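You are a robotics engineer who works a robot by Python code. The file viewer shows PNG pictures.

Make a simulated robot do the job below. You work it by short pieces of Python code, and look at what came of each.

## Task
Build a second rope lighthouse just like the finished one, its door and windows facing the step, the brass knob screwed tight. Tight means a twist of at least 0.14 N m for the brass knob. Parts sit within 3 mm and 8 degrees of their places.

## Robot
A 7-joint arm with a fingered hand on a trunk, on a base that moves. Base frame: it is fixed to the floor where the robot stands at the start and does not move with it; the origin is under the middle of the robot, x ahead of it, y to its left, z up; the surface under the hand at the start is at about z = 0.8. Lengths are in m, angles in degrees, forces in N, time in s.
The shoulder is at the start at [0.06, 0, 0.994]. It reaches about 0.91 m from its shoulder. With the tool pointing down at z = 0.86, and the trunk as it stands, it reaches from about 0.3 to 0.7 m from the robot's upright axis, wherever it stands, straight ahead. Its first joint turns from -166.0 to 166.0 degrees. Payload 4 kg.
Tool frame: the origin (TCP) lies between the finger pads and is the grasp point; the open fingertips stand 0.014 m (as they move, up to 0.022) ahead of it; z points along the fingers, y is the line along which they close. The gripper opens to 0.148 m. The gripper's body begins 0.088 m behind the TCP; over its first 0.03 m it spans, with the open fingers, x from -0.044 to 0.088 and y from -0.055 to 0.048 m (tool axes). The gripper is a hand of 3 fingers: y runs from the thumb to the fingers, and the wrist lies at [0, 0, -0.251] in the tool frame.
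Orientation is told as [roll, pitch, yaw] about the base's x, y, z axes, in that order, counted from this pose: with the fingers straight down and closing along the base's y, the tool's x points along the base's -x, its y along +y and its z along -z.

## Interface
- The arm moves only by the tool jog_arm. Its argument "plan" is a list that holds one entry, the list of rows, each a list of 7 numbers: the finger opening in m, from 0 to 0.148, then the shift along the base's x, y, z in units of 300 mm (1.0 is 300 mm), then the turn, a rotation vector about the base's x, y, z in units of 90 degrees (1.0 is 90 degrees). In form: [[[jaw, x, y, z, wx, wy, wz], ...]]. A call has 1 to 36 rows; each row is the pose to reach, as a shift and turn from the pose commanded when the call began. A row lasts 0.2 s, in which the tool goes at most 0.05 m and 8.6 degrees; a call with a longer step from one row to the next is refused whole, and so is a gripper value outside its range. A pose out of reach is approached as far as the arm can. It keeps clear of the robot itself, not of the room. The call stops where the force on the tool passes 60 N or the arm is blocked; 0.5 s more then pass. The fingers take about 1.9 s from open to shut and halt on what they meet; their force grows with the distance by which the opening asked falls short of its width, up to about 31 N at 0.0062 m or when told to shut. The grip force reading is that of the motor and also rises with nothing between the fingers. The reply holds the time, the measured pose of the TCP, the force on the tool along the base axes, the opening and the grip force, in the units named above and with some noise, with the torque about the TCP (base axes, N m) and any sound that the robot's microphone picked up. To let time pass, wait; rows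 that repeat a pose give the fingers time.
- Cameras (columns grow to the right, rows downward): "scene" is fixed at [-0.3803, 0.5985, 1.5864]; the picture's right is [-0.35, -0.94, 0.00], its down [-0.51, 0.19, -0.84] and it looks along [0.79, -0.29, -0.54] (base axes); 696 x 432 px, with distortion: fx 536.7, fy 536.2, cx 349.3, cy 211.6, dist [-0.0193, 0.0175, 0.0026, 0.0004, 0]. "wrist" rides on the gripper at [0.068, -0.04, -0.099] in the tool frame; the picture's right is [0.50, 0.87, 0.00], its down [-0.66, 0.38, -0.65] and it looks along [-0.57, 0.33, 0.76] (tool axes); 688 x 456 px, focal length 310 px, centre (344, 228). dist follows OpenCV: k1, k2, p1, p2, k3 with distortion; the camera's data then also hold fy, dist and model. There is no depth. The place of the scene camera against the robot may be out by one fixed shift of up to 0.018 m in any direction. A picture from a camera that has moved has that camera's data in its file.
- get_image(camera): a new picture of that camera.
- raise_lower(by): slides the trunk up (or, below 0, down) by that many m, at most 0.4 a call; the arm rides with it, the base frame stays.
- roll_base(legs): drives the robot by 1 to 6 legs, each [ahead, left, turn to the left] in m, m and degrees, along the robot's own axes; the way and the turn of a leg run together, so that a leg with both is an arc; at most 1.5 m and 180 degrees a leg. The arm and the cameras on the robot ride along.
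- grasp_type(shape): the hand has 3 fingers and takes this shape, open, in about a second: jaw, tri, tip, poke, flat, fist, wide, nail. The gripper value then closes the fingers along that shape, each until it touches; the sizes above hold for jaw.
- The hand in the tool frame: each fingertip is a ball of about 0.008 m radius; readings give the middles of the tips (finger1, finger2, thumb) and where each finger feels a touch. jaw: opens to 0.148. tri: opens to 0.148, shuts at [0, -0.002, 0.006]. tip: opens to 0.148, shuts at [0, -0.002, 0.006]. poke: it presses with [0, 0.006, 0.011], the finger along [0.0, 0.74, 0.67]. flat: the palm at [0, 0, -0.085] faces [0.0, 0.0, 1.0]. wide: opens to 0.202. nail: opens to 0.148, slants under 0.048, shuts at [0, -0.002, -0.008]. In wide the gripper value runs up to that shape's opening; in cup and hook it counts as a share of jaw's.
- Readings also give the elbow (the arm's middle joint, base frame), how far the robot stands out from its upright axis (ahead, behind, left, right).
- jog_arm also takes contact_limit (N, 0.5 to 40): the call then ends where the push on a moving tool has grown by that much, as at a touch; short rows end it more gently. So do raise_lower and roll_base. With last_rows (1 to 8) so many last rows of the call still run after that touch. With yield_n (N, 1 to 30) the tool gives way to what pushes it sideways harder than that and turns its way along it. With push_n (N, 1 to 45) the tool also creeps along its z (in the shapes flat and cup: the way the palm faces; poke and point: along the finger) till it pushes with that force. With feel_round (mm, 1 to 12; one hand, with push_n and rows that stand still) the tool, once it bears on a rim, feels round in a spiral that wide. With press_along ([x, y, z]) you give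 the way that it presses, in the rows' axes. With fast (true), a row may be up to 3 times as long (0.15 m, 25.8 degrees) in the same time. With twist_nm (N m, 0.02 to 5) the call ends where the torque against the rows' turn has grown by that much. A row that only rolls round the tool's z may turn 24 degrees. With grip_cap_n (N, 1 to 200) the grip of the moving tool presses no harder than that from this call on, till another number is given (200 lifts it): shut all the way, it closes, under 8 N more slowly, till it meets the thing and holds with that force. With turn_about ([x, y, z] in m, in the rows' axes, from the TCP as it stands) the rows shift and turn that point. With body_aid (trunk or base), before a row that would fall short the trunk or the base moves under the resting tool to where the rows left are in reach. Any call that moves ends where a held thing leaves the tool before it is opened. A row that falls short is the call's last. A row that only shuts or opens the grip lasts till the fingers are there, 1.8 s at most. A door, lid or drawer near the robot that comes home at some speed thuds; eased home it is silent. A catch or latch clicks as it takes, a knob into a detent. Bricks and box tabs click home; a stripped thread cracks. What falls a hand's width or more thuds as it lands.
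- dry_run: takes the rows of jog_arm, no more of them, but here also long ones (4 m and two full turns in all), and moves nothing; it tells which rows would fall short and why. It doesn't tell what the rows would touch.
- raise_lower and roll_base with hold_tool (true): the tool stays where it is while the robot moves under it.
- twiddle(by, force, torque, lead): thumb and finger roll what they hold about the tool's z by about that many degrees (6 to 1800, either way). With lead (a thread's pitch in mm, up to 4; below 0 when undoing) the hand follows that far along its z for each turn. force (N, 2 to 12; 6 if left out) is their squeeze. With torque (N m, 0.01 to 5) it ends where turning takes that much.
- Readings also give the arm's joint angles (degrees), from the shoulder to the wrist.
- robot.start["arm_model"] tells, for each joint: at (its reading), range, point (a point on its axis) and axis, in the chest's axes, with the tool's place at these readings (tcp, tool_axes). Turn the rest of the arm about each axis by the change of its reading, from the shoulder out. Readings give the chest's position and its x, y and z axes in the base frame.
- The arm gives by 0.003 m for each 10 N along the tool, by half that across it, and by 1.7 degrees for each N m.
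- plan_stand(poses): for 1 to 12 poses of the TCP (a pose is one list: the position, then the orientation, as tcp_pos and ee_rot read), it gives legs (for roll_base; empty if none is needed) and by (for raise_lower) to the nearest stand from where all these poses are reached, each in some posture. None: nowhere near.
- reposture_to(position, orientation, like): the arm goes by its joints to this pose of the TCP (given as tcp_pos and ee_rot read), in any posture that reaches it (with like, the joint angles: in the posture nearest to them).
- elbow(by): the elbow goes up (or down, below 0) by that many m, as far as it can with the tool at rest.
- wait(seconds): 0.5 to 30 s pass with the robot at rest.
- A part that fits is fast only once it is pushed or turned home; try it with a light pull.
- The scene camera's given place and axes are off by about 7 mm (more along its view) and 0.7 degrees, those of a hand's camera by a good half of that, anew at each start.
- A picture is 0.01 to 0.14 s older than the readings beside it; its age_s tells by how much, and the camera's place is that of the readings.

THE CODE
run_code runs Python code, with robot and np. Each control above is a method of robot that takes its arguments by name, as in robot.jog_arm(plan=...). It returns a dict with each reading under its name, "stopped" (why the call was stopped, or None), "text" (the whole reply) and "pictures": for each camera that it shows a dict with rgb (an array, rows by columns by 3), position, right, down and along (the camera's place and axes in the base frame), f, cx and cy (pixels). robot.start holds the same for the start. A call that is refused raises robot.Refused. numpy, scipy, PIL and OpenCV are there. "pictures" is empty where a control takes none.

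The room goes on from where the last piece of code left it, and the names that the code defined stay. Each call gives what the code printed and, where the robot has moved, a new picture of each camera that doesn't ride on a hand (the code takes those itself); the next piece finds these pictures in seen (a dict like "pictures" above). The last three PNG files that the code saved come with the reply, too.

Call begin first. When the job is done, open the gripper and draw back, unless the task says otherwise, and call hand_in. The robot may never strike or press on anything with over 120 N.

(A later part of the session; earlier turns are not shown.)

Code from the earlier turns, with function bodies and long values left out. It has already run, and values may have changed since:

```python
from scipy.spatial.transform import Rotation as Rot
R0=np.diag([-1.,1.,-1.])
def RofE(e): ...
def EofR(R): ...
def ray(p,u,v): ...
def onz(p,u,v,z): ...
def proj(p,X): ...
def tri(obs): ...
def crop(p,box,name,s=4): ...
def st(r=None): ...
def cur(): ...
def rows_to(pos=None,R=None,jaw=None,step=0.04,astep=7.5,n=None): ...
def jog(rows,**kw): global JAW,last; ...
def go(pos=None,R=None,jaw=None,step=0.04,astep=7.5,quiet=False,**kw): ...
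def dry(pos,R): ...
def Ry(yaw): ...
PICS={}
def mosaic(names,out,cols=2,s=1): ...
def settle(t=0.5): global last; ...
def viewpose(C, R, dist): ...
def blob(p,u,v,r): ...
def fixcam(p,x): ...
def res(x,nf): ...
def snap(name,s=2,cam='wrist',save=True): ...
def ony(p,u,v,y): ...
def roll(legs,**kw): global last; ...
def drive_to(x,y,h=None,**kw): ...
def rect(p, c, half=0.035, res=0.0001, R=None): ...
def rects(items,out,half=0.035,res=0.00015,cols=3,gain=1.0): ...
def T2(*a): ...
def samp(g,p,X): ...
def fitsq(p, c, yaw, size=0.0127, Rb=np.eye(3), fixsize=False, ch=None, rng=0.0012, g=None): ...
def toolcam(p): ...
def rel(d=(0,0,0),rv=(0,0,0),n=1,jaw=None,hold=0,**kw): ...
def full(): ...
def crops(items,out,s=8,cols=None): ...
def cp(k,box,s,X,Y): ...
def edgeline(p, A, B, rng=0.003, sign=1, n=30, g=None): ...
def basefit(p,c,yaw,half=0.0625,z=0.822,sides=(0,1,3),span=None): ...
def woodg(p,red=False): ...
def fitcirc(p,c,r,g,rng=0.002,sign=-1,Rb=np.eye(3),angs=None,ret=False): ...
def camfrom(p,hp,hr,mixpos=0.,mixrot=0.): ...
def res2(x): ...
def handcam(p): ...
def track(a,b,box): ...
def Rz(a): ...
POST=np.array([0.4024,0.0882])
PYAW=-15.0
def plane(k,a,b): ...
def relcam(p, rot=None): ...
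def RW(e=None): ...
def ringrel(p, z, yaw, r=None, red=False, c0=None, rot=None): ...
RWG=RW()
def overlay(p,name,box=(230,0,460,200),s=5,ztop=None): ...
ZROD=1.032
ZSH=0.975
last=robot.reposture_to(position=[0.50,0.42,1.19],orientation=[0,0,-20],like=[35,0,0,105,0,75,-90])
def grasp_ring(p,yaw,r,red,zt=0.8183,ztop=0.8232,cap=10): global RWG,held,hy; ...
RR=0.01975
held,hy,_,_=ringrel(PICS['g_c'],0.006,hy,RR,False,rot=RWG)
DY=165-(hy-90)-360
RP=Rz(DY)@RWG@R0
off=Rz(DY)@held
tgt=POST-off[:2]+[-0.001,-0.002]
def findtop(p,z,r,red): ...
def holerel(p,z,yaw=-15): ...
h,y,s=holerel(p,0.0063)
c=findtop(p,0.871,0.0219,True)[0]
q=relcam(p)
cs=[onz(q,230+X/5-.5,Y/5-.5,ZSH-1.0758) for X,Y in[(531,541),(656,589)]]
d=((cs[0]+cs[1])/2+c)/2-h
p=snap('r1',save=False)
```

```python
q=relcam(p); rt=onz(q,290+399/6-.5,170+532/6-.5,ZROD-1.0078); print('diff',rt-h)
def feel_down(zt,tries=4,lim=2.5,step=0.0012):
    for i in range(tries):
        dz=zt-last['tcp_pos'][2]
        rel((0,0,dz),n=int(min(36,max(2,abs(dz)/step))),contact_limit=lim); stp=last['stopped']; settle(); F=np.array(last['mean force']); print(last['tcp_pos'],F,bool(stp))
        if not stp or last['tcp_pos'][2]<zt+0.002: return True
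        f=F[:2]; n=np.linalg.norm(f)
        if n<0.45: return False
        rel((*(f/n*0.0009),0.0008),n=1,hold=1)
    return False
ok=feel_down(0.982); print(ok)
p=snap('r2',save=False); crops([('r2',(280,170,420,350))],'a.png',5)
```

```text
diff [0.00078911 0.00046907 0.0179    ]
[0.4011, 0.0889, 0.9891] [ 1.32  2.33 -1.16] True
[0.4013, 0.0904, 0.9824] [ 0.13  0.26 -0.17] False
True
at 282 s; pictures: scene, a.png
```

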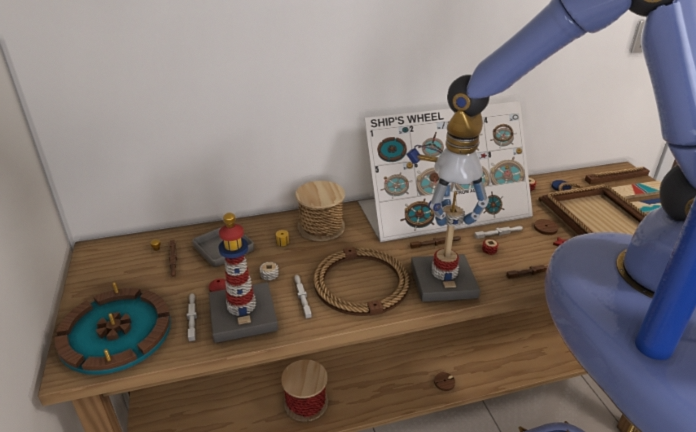

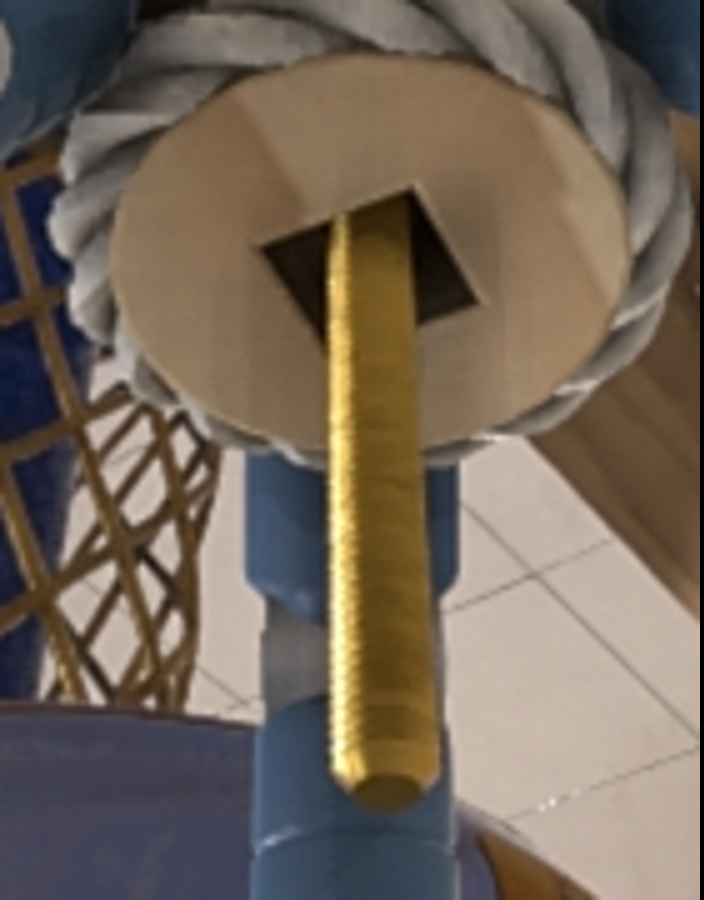

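```python
ok=feel_down(0.947,lim=3,step=0.0015); print(ok)
assert ok
rel(jaw=0.06,hold=3); st(); print(last.get('heard')); settle(); p=snap('r3')
rel((0,0,0.15),n=6); st()
go([0.45,-0.2,1.12],Ry(-80))
go([0.56,-0.39,1.0],Ry(-30),jaw=0.10)
go([0.58,-0.39,0.94],Ry(-30)); settle(); p=snap('u0'); full()
```

```text
[0.4017, 0.0885, 0.9477] [0.84 1.64 0.18] False
True
t 288.7 pos [0.4017, 0.0886, 0.9476] rot [-0.4, -0.1, -160.9] F [0.2, -0.2, 1.2] T [-0.02, 0.0, 0.02] open 0.0596 gf 0.0 stop None
None
t 291.6 pos [0.4031, 0.0917, 1.0985] rot [0.0, -0.2, -160.9] F [0.1, 0.4, 0.4] T [0.0, -0.02, 0.0] open 0.0596 gf 0.0 stop None
t 294.2 pos [0.4504, -0.2031, 1.1193] rot [0.0, 0.1, -80.0] F [0.7, 0.2, 0.6] T [0.01, -0.01, -0.01] open 0.0597 gf 0.1 stop None
t 296.0 pos [0.5564, -0.3897, 0.9988] rot [-0.3, 0.2, -30.1] F [0.0, 0.3, -0.3] T [0.02, -0.01, -0.02] open 0.0992 gf 0.1 stop None
t 297.0 pos [0.5813, -0.3893, 0.9404] rot [0.2, -0.1, -30.3] F [-0.2, 0.7, 0.7] T [0.04, 0.01, 0.02] open 0.0992 gf 0.1 stop None
{'mean force': [-0.31, -0.38, 0.04], 'fingertips': [[0.0497, 0.028, 0.0061], [-0.05, 0.0291, 0.0054], [-0.0002, -0.0586, 0.0068]], 'joint angles': [12.3, 42.7, -18.6, 89.8, 16.6, 50.1, -96.5], 'elbow': [0.3531, -0.2363, 1.3694]}
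at 297 s; pictures: scene, r3.png, u0.png
```

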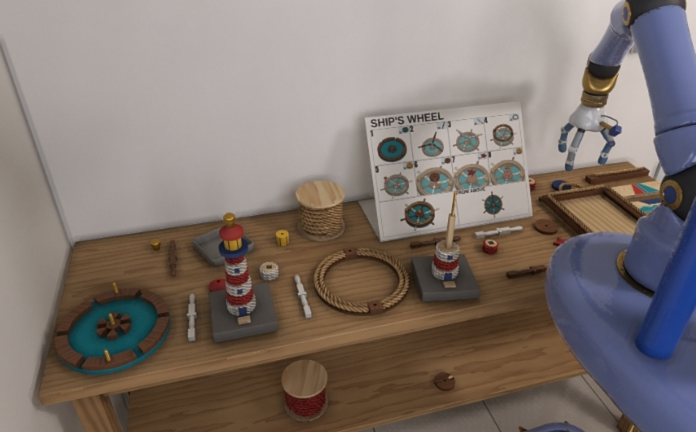

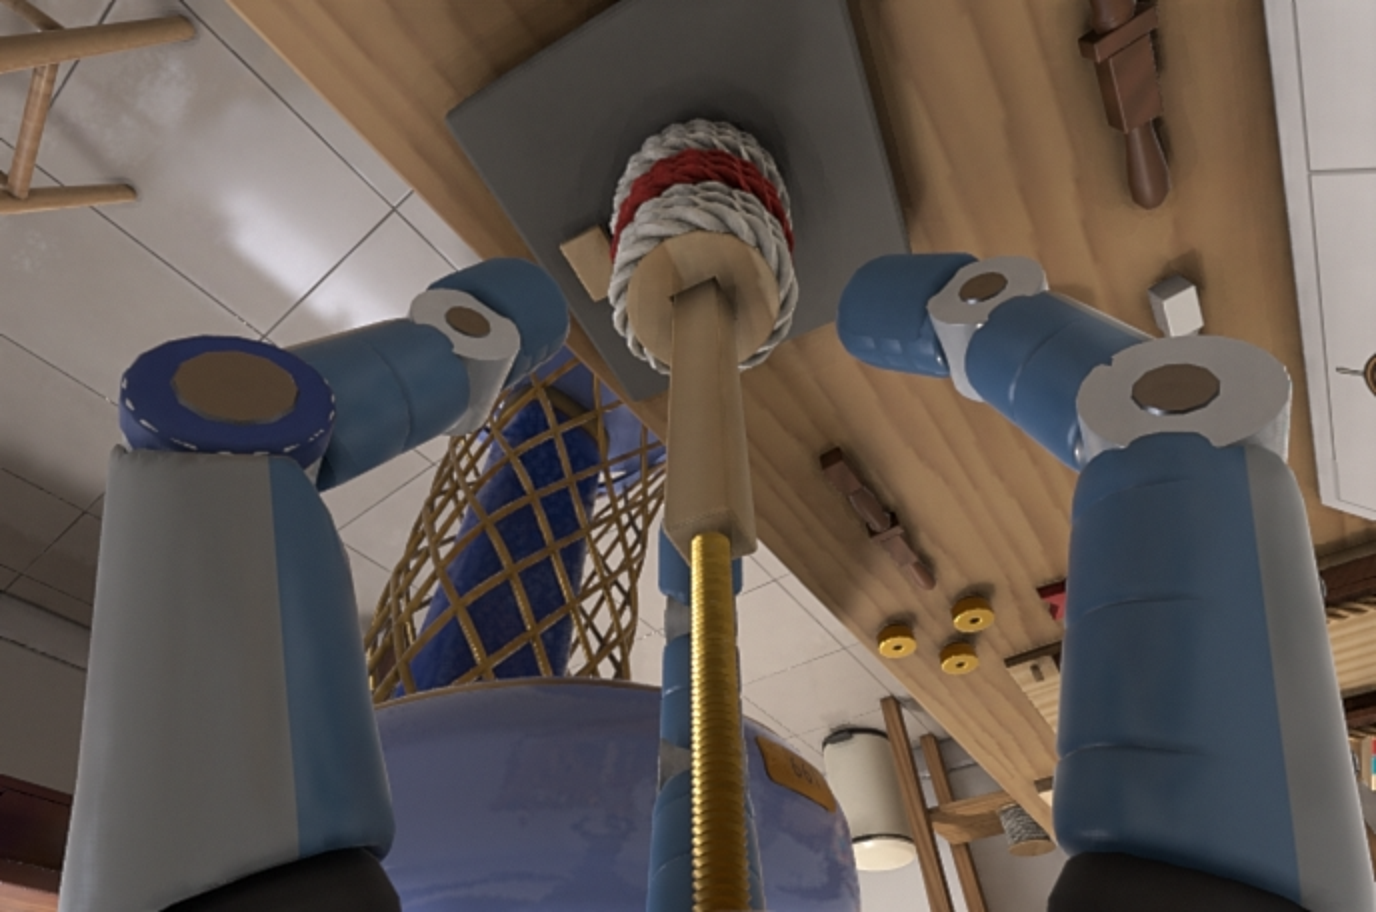

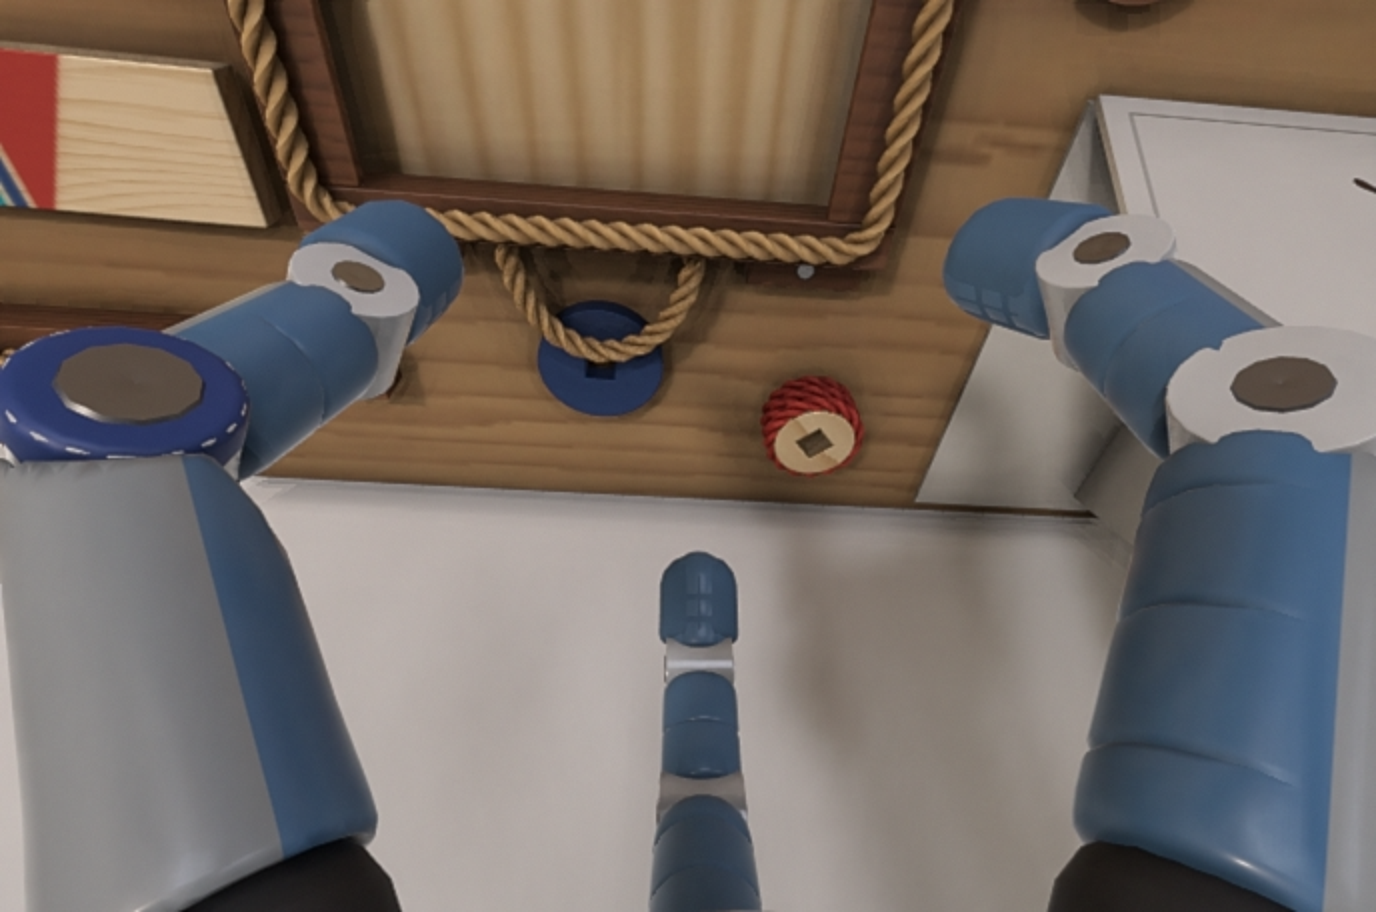

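```python
c,y,s,e=fitsq(p,onz(p,814/2,443/2,0.8235),35,rng=0.002); print(c,y,s,e,fitcirc(p,c,0.018,woodg(p,True))); CR=c; YR=y
print('wall',[onz(p,u/2,v/2,.8).round(3) for u,v in[(260,478),(600,490),(915,504)]],'card',[onz(p,u/2,v/2,.802).round(3) for u,v in[(916,501),(1098,97)]])
go([0.62,-0.45,0.93],Ry(-30)); settle(); p1=snap('u1',save=False)
go([0.62,-0.44,0.93],Ry(-90)); settle(); p2=snap('u2',save=False)
go([0.61,-0.43,0.92],Ry(30)); settle(); p3=snap('u3',save=False)
mosaic(['u1','u2','u3'],'m.png')
```

```text
[ 0.68186338 -0.33397421  0.8235    ] 36.98411391611931 0.012397777434234892 8.950134931309072e-05 (array([ 0.68171357, -0.33406837,  0.8235    ]), np.float64(0.017743805345630477), 0.00012969562937750176)
wall [array([ 0.723, -0.611,  0.8  ]), array([ 0.733, -0.437,  0.8  ]), array([ 0.745, -0.267,  0.8  ])] card [array([ 0.741, -0.268,  0.802]), array([ 0.551, -0.253,  0.802])]
t 298.3 pos [0.6201, -0.4497, 0.9294] rot [0.0, 0.1, -29.7] F [-0.8, 0.1, 0.1] T [0.0, 0.0, -0.02] open 0.0992 gf 0.0 stop None
t 301.0 pos [0.6212, -0.4384, 0.9312] rot [0.4, -0.2, -90.2] F [0.3, 0.1, 0.9] T [-0.02, -0.02, -0.01] open 0.0992 gf 0.1 stop None
t 305.2 pos [0.6098, -0.4317, 0.9211] rot [0.0, 0.1, 30.4] F [0.4, 0.5, -0.5] T [-0.01, -0.02, 0.0] open 0.0992 gf 0.0 stop None
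at 306 s; pictures: scene, m.png
```

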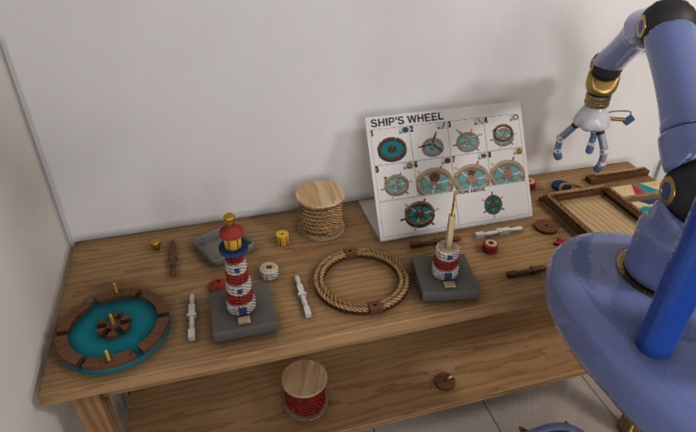

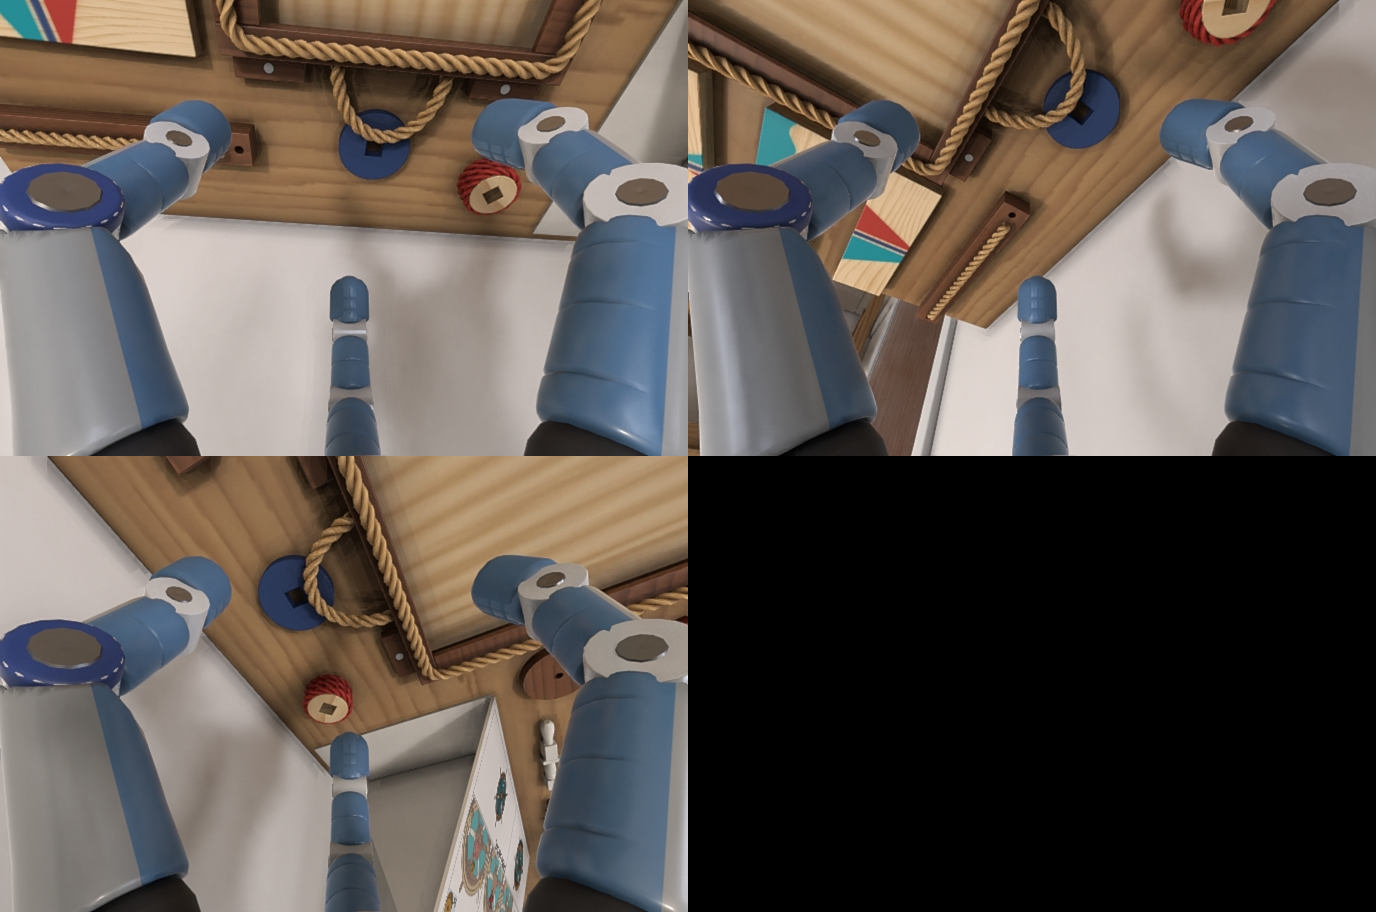

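```python
ax=np.array([-np.sin(np.radians(-130)),np.cos(np.radians(-130)),0])   # lean the top toward azimuth -130
RG=Rot.from_rotvec(ax*np.radians(7)).as_matrix()@Ry(19); print('tool z',RG[:,2],EofR(RG))
go([0.645,-0.375,0.87],RG,jaw=0.055)
go([0.680,-0.3355,0.855],RG,step=0.004,contact_limit=2.5); settle(); st(); p=snap('u4'); full()
rects([('u0',CR),('u3',CR),('u4',CR),('u1',CR),('u2',CR)],'a.png')
```

```text
tool z [ 0.0783361   0.09335733 -0.99254615] [ 3.6184935  -5.99619495 18.81042043]
t 306.8 pos [0.6442, -0.3766, 0.8684] rot [3.2, -5.9, 19.0] F [-0.1, 0.3, 0.5] T [-0.01, 0.04, 0.02] open 0.0579 gf 0.0 stop None
t 310.1 pos [0.6811, -0.3336, 0.8547] rot [3.9, -6.3, 18.8] F [-0.7, 0.0, 0.8] T [-0.01, -0.01, 0.01] open 0.0544 gf 0.1 stop None
t 310.6 pos [0.6808, -0.3335, 0.8547] rot [3.8, -6.4, 18.8] F [-0.8, 0.5, -0.2] T [0.02, 0.0, 0.01] open 0.0544 gf 0.0 stop None
{'mean force': [0.18, 0.2, -0.07], 'fingertips': [[0.0302, 0.0177, 0.0066], [-0.0295, 0.0184, 0.0056], [0.0003, -0.0348, 0.0066]], 'joint angles': [17.5, 59.7, -2.8, 70.5, 12.6, 47.7, -135.8], 'elbow': [0.4059, -0.2646, 1.2847]}
at 311 s; pictures: scene, u4.png, a.png
```

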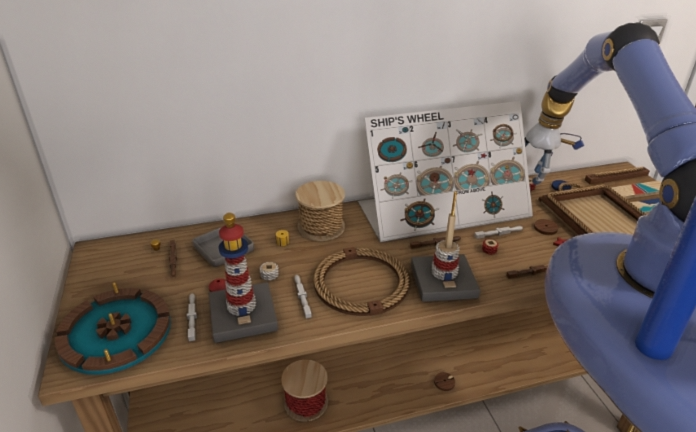

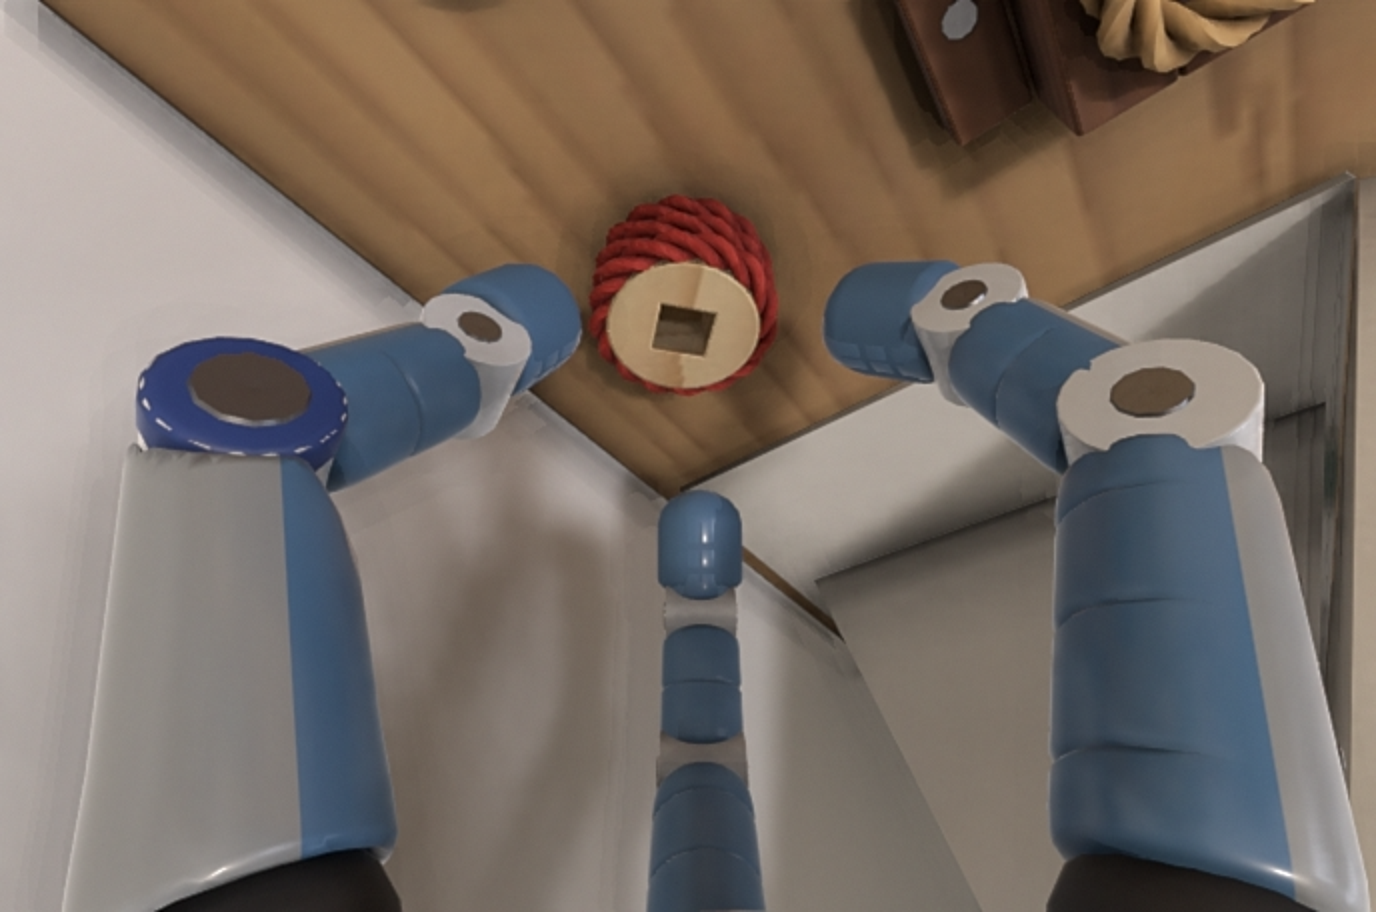

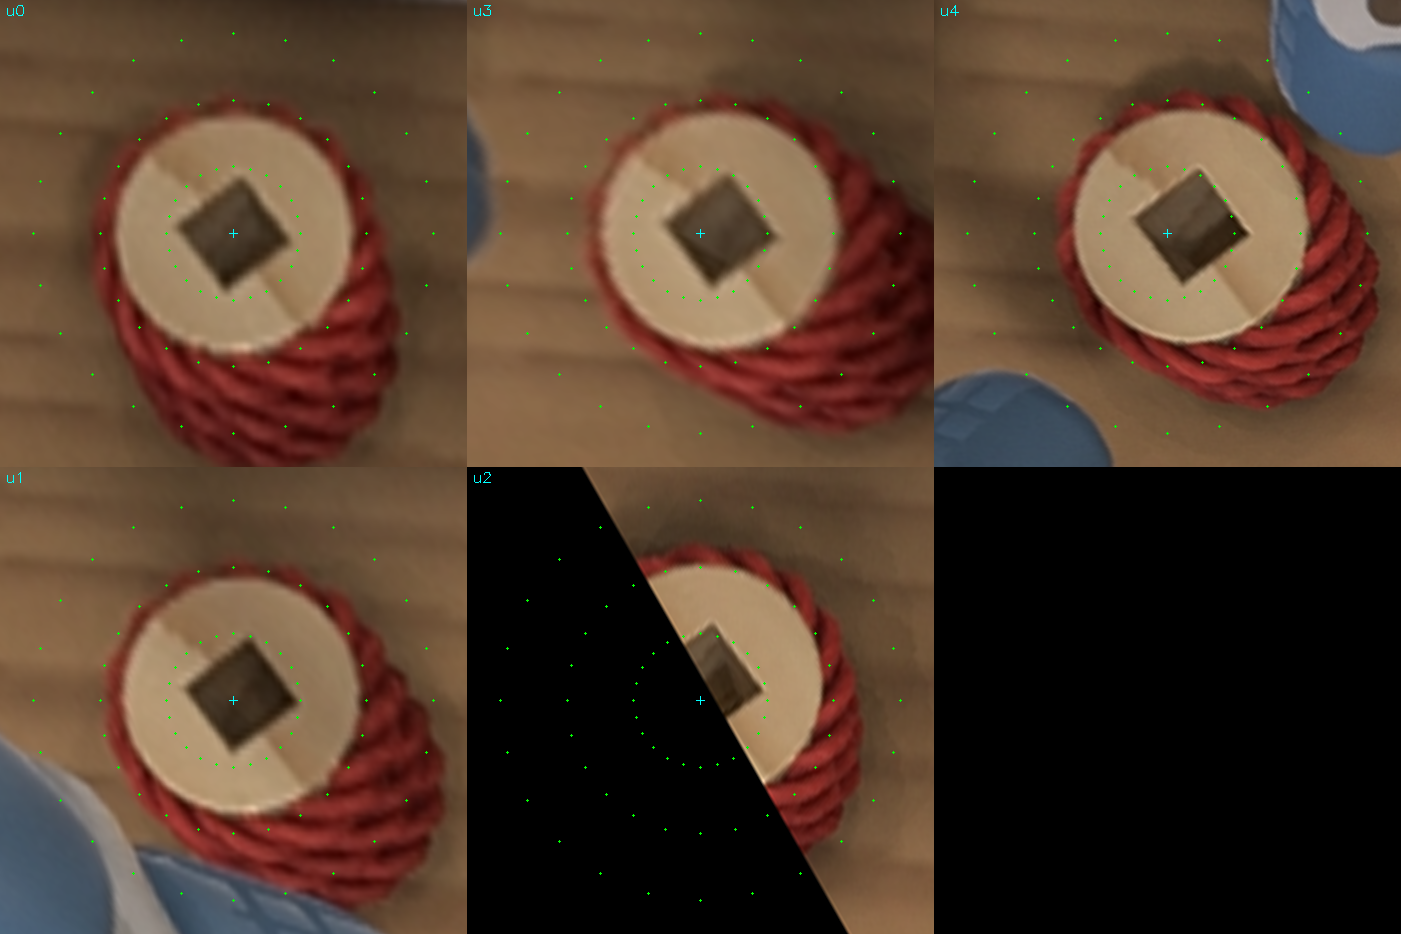

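```python
grasp_ring(p,37,0.0176,True,zt=0.8188)
go([0.635,-0.385,0.90],RWG@R0,step=0.02)
go([0.55,-0.36,1.02],RWG@R0)
p=snap('u5',save=False); crop(p,(280,110,430,280),'a.png',6)
```

```text
rel [ 0.002  -0.0025 -0.0315] 36.9 0.0126 (array([ 0.00195383, -0.00248186, -0.0315    ]), np.float64(0.01749757894645966), 4.094085250272092e-05)
t 313.6 pos [0.6827, -0.3353, 0.8192] rot [3.8, -6.4, 18.8] F [0.8, 0.7, 0.8] T [-0.02, -0.04, 0.03] open 0.0544 gf 0.0 stop None
(array([ 0.00013643, -0.0002769 ,  0.0032281 ]), np.float64(36.79272730217853), np.float64(0.012640274993945814), np.float64(1.014578621281735))
t 315.0 pos [0.6827, -0.3353, 0.8191] rot [3.8, -6.4, 18.8] F [-0.4, 0.2, 0.2] T [0.0, -0.02, -0.02] open 0.041 gf 10.0 stop None
{'mean force': [0.06, -0.12, 0.14], 'fingertips': [[0.0233, 0.0136, 0.0062], [-0.0242, 0.0138, 0.005], [0.0004, -0.0283, 0.006]], 'touch': [[0.0198, 0.0111, 0.0066], [-0.0201, 0.0112, 0.0054], [0.0013, -0.023, 0.0059]], 'joint angles': [18.0, 64.3, -2.1, 68.2, 12.4, 45.5, -136.1], 'elbow': [0.4163, -0.2702, 1.2614], "joints allow a turn about the tool's z of": [330.0, -70.0]}
(array([-0.00139414, -0.00108064,  0.00473859]), np.float64(36.4335960600009), np.float64(0.01260866200539359), np.float64(0.9957878866226745))
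t 316.2 pos [0.6822, -0.3357, 0.8495] rot [3.8, -6.4, 18.8] F [0.5, 0.7, -0.5] T [-0.02, -0.01, 0.02] open 0.041 gf 9.4 stop None
[-0.00137733 -0.00106197  0.00471876] 36.52582736035819
t 317.6 pos [0.6353, -0.3849, 0.9002] rot [3.8, -6.4, 18.8] F [1.1, 0.6, -0.1] T [-0.02, 0.02, 0.01] open 0.041 gf 10.2 stop None
t 318.9 pos [0.5496, -0.3605, 1.0201] rot [3.9, -6.4, 18.7] F [-0.4, -0.2, -0.2] T [-0.03, 0.0, 0.0] open 0.0411 gf 10.5 stop None
at 319 s; pictures: scene, g_c.png, a.png
```

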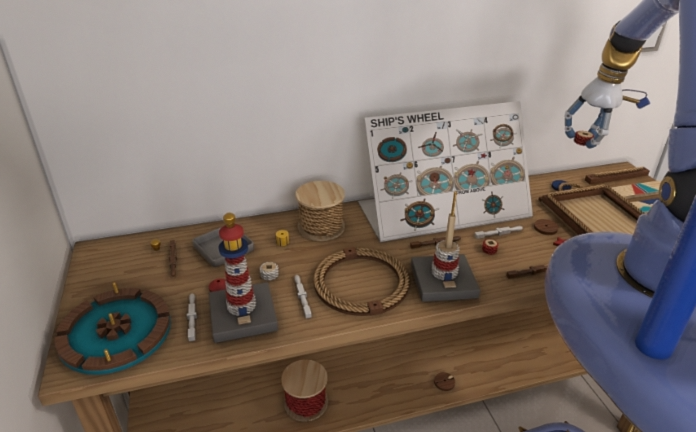

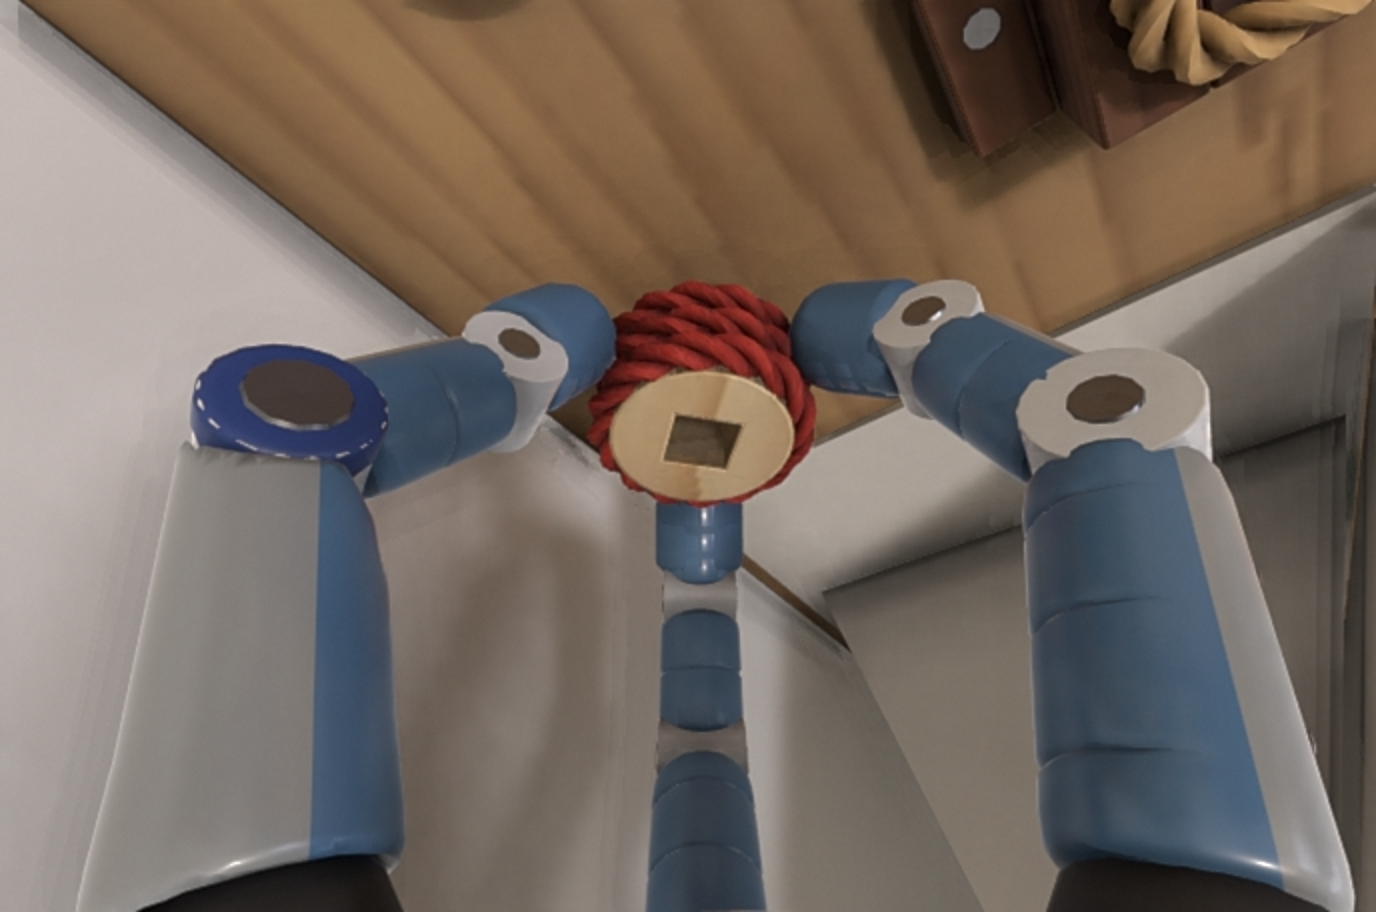

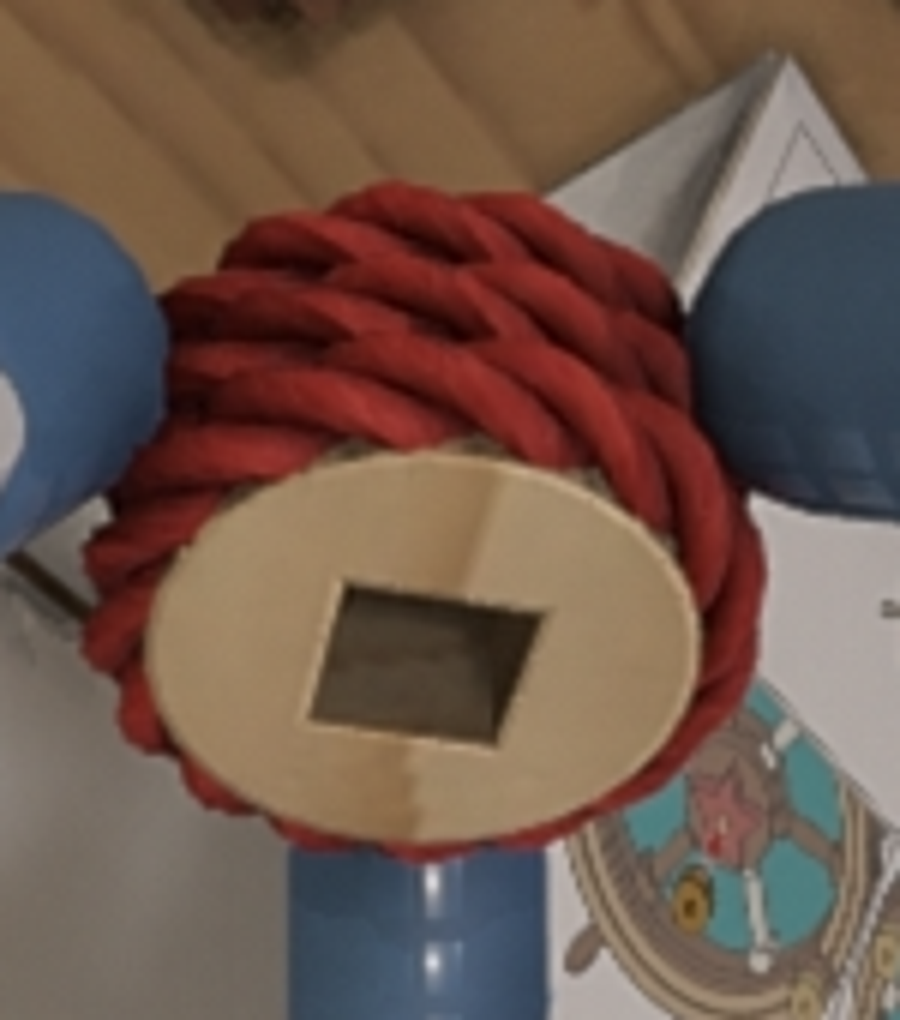

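```python
DY=-105-hy; RP=Rz(DY)@RWG@R0; off=Rz(DY)@held; POST=np.array([0.4027,0.0885]); tgt=POST-off[:2]; print(DY,EofR(RP))
go([0.45,-0.2,1.12],Rz(DY/2)@RWG@R0)
go([*tgt,1.11],RP)
go([*tgt,1.075],RP); settle(); st(); full(); p=snap('v0',save=False); overlay(p,'a.png',ztop=0.895)
h,y,s=holerel(p,held[2]); print(h,y,s); ft=findtop(p,0.8955,0.0198,False); print(ft)
```

```text
-141.5258273603582 [   3.8          -6.4        -122.72582736]
t 321.4 pos [0.4481, -0.1999, 1.1187] rot [3.9, -6.4, -52.0] F [-0.2, -0.1, -0.7] T [-0.03, -0.02, 0.02] open 0.0416 gf 9.9 stop None
t 323.8 pos [0.4049, 0.0869, 1.1099] rot [3.6, -6.4, -122.7] F [0.1, -0.2, -0.3] T [0.02, 0.0, -0.01] open 0.0416 gf 9.7 stop None
t 324.5 pos [0.4026, 0.0864, 1.0768] rot [3.6, -6.3, -122.6] F [0.2, 0.0, -0.3] T [0.0, -0.01, -0.03] open 0.0412 gf 9.6 stop None
t 325.0 pos [0.4025, 0.0864, 1.0765] rot [3.7, -6.1, -122.8] F [1.0, 0.0, 0.0] T [-0.01, -0.02, 0.02] open 0.041 gf 9.7 stop None
{'mean force': [0.17, 0.27, -0.11], 'fingertips': [[0.0234, 0.0124, 0.0063], [-0.0241, 0.0131, 0.0061], [0.0004, -0.0283, 0.006]], 'touch': [[0.0201, 0.0101, 0.0055], [-0.0192, 0.0109, 0.0044], [0.0008, -0.0229, 0.0058]], 'joint angles': [-25.5, 15.1, 22.1, 107.7, -11.4, 64.3, 85.8], 'elbow': [0.2091, -0.1088, 1.4639]}
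[0.00030991 0.00209764 0.00471876] -14.07915905846193 0.012501151526278093
(array([ 0.00201781,  0.00218789, -0.181     ]), np.float64(0.019861888921277833), 0.0003350347448234173, array([0.4045, 0.0886, 0.8955]))
at 325 s; pictures: scene, a.png
```

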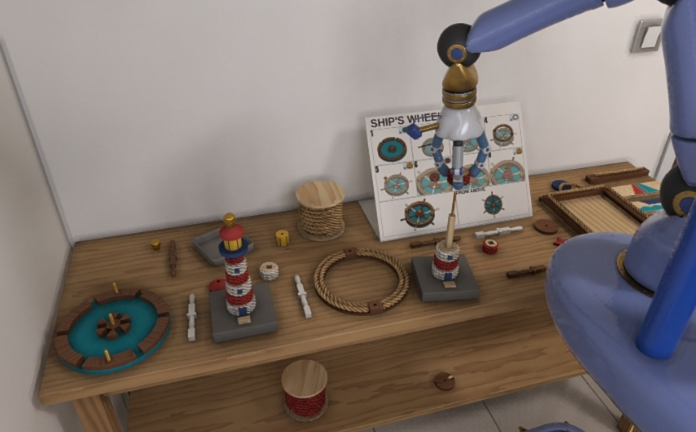

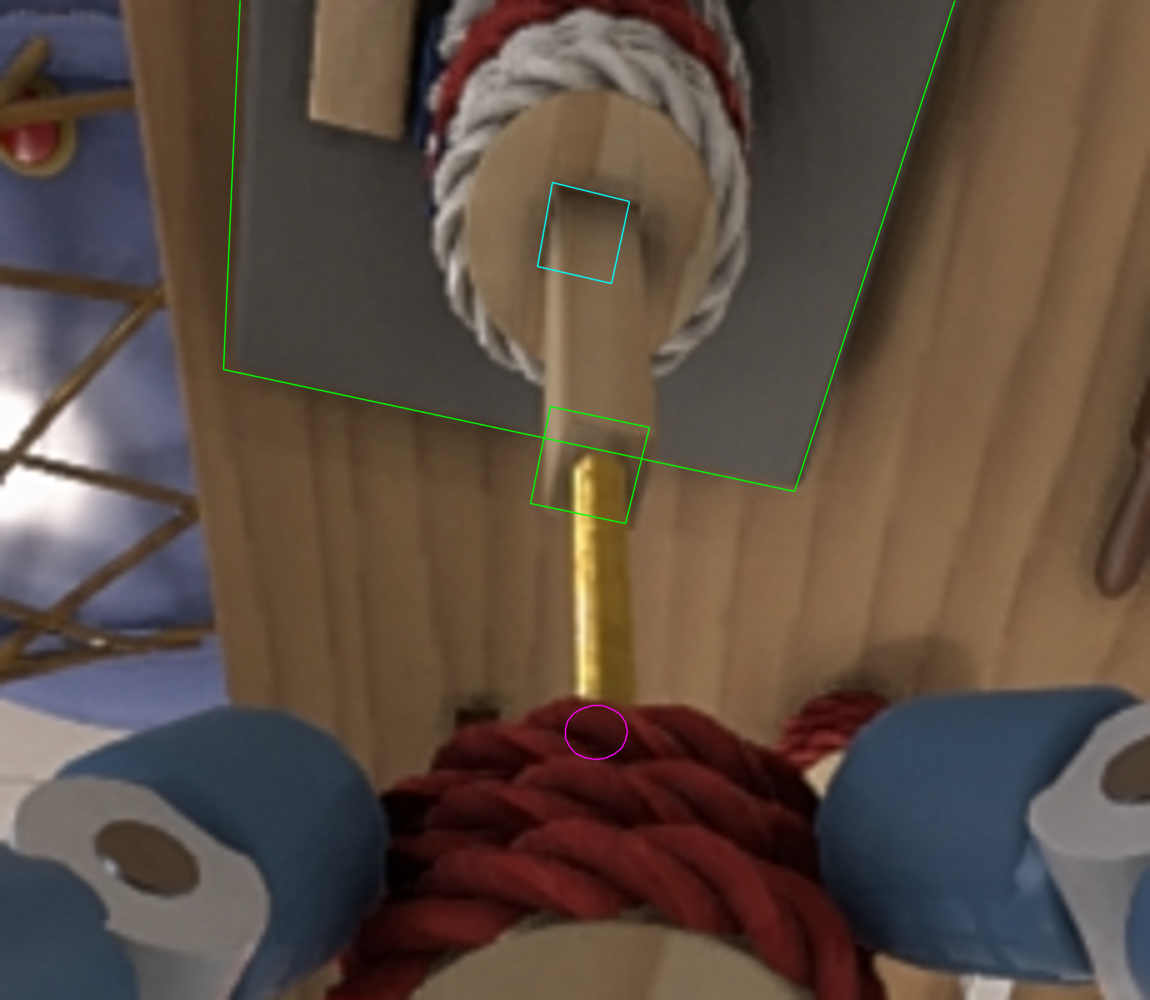

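```python
d=ft[0]-h
rel((d[0],d[1],-0.015),rv=(0,0,PYAW-y),n=3,hold=1); st()
rel((0,0,-0.054),n=14,contact_limit=2.5); settle(); st()
p=snap('v1',save=False)
assert last['tcp_pos'][2]<1.012
ok=feel_down(0.982); print(ok)
p=snap('v2',save=False); crops([('v1',(280,170,420,350)),('v2',(280,170,420,350))],'a.png',5)
```

```text
t 326.1 pos [0.404, 0.087, 1.063] rot [3.6, -6.3, -123.5] F [0.8, -0.7, -0.1] T [0.01, 0.07, 0.0] open 0.041 gf 10.1 stop None
t 329.7 pos [0.4038, 0.0863, 1.0071] rot [3.7, -6.2, -123.6] F [-0.5, 0.6, -0.2] T [0.0, 0.01, -0.01] open 0.0412 gf 10.4 stop None
[0.4041, 0.088, 0.9954] [-0.33  1.23  1.22] True
[0.4035, 0.0886, 0.9841] [0.32 1.18 0.08] False
True
at 337 s; pictures: scene, a.png
```

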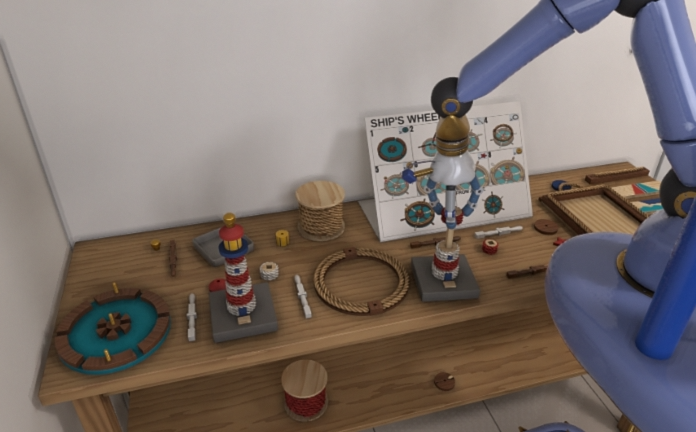

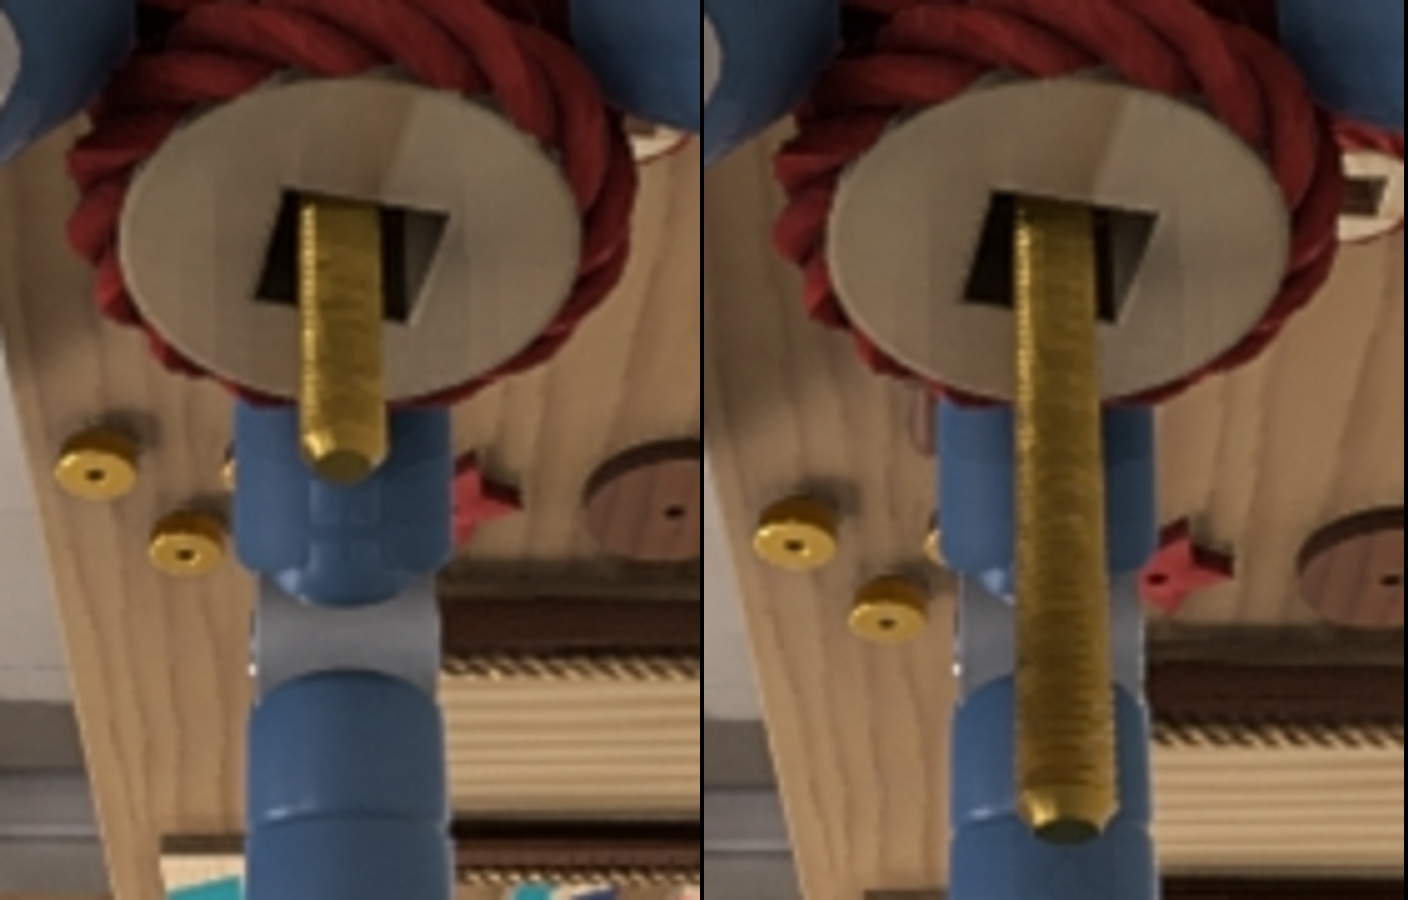

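```python
rel((0.0002,0.0007,0),n=1,hold=1)
ok=feel_down(0.948,lim=3,step=0.0015); print(ok)
assert ok
rel(jaw=0.056,hold=3); st(); print(last.get('heard')); settle(); p=snap('v3')
rel((0,0,0.15),n=6); st()
print('gal',tri([(PICS['u1'],374,148),(PICS['u2'],1081-688,115),(PICS['u3'],296,596-456)]))
G=np.array([0.662,-0.437,0.809])
rects([('u0',G),('u1',G),('u2',G),('u3',G)],'a.png',half=0.06,res=0.0002,cols=2,gain=1.4)
```

```text
[0.4047, 0.0903, 0.9471] [ 0.19  0.16 -0.13] False
True
t 344.2 pos [0.4047, 0.0903, 0.9472] rot [3.7, -6.2, -123.6] F [0.2, -0.4, 0.2] T [-0.01, 0.0, -0.02] open 0.0554 gf 0.0 stop None
None
t 346.4 pos [0.4042, 0.0873, 1.0973] rot [3.5, -6.1, -123.5] F [0.2, 0.4, -0.6] T [0.03, 0.07, -0.01] open 0.0553 gf 0.1 stop None
gal (array([ 0.65275496, -0.42930818,  0.80571669]), [array([-1.8,  0.8]), array([-1.5, -2.5]), array([-0.9,  1.8])])
at 346 s; pictures: scene, v3.png, a.png
```

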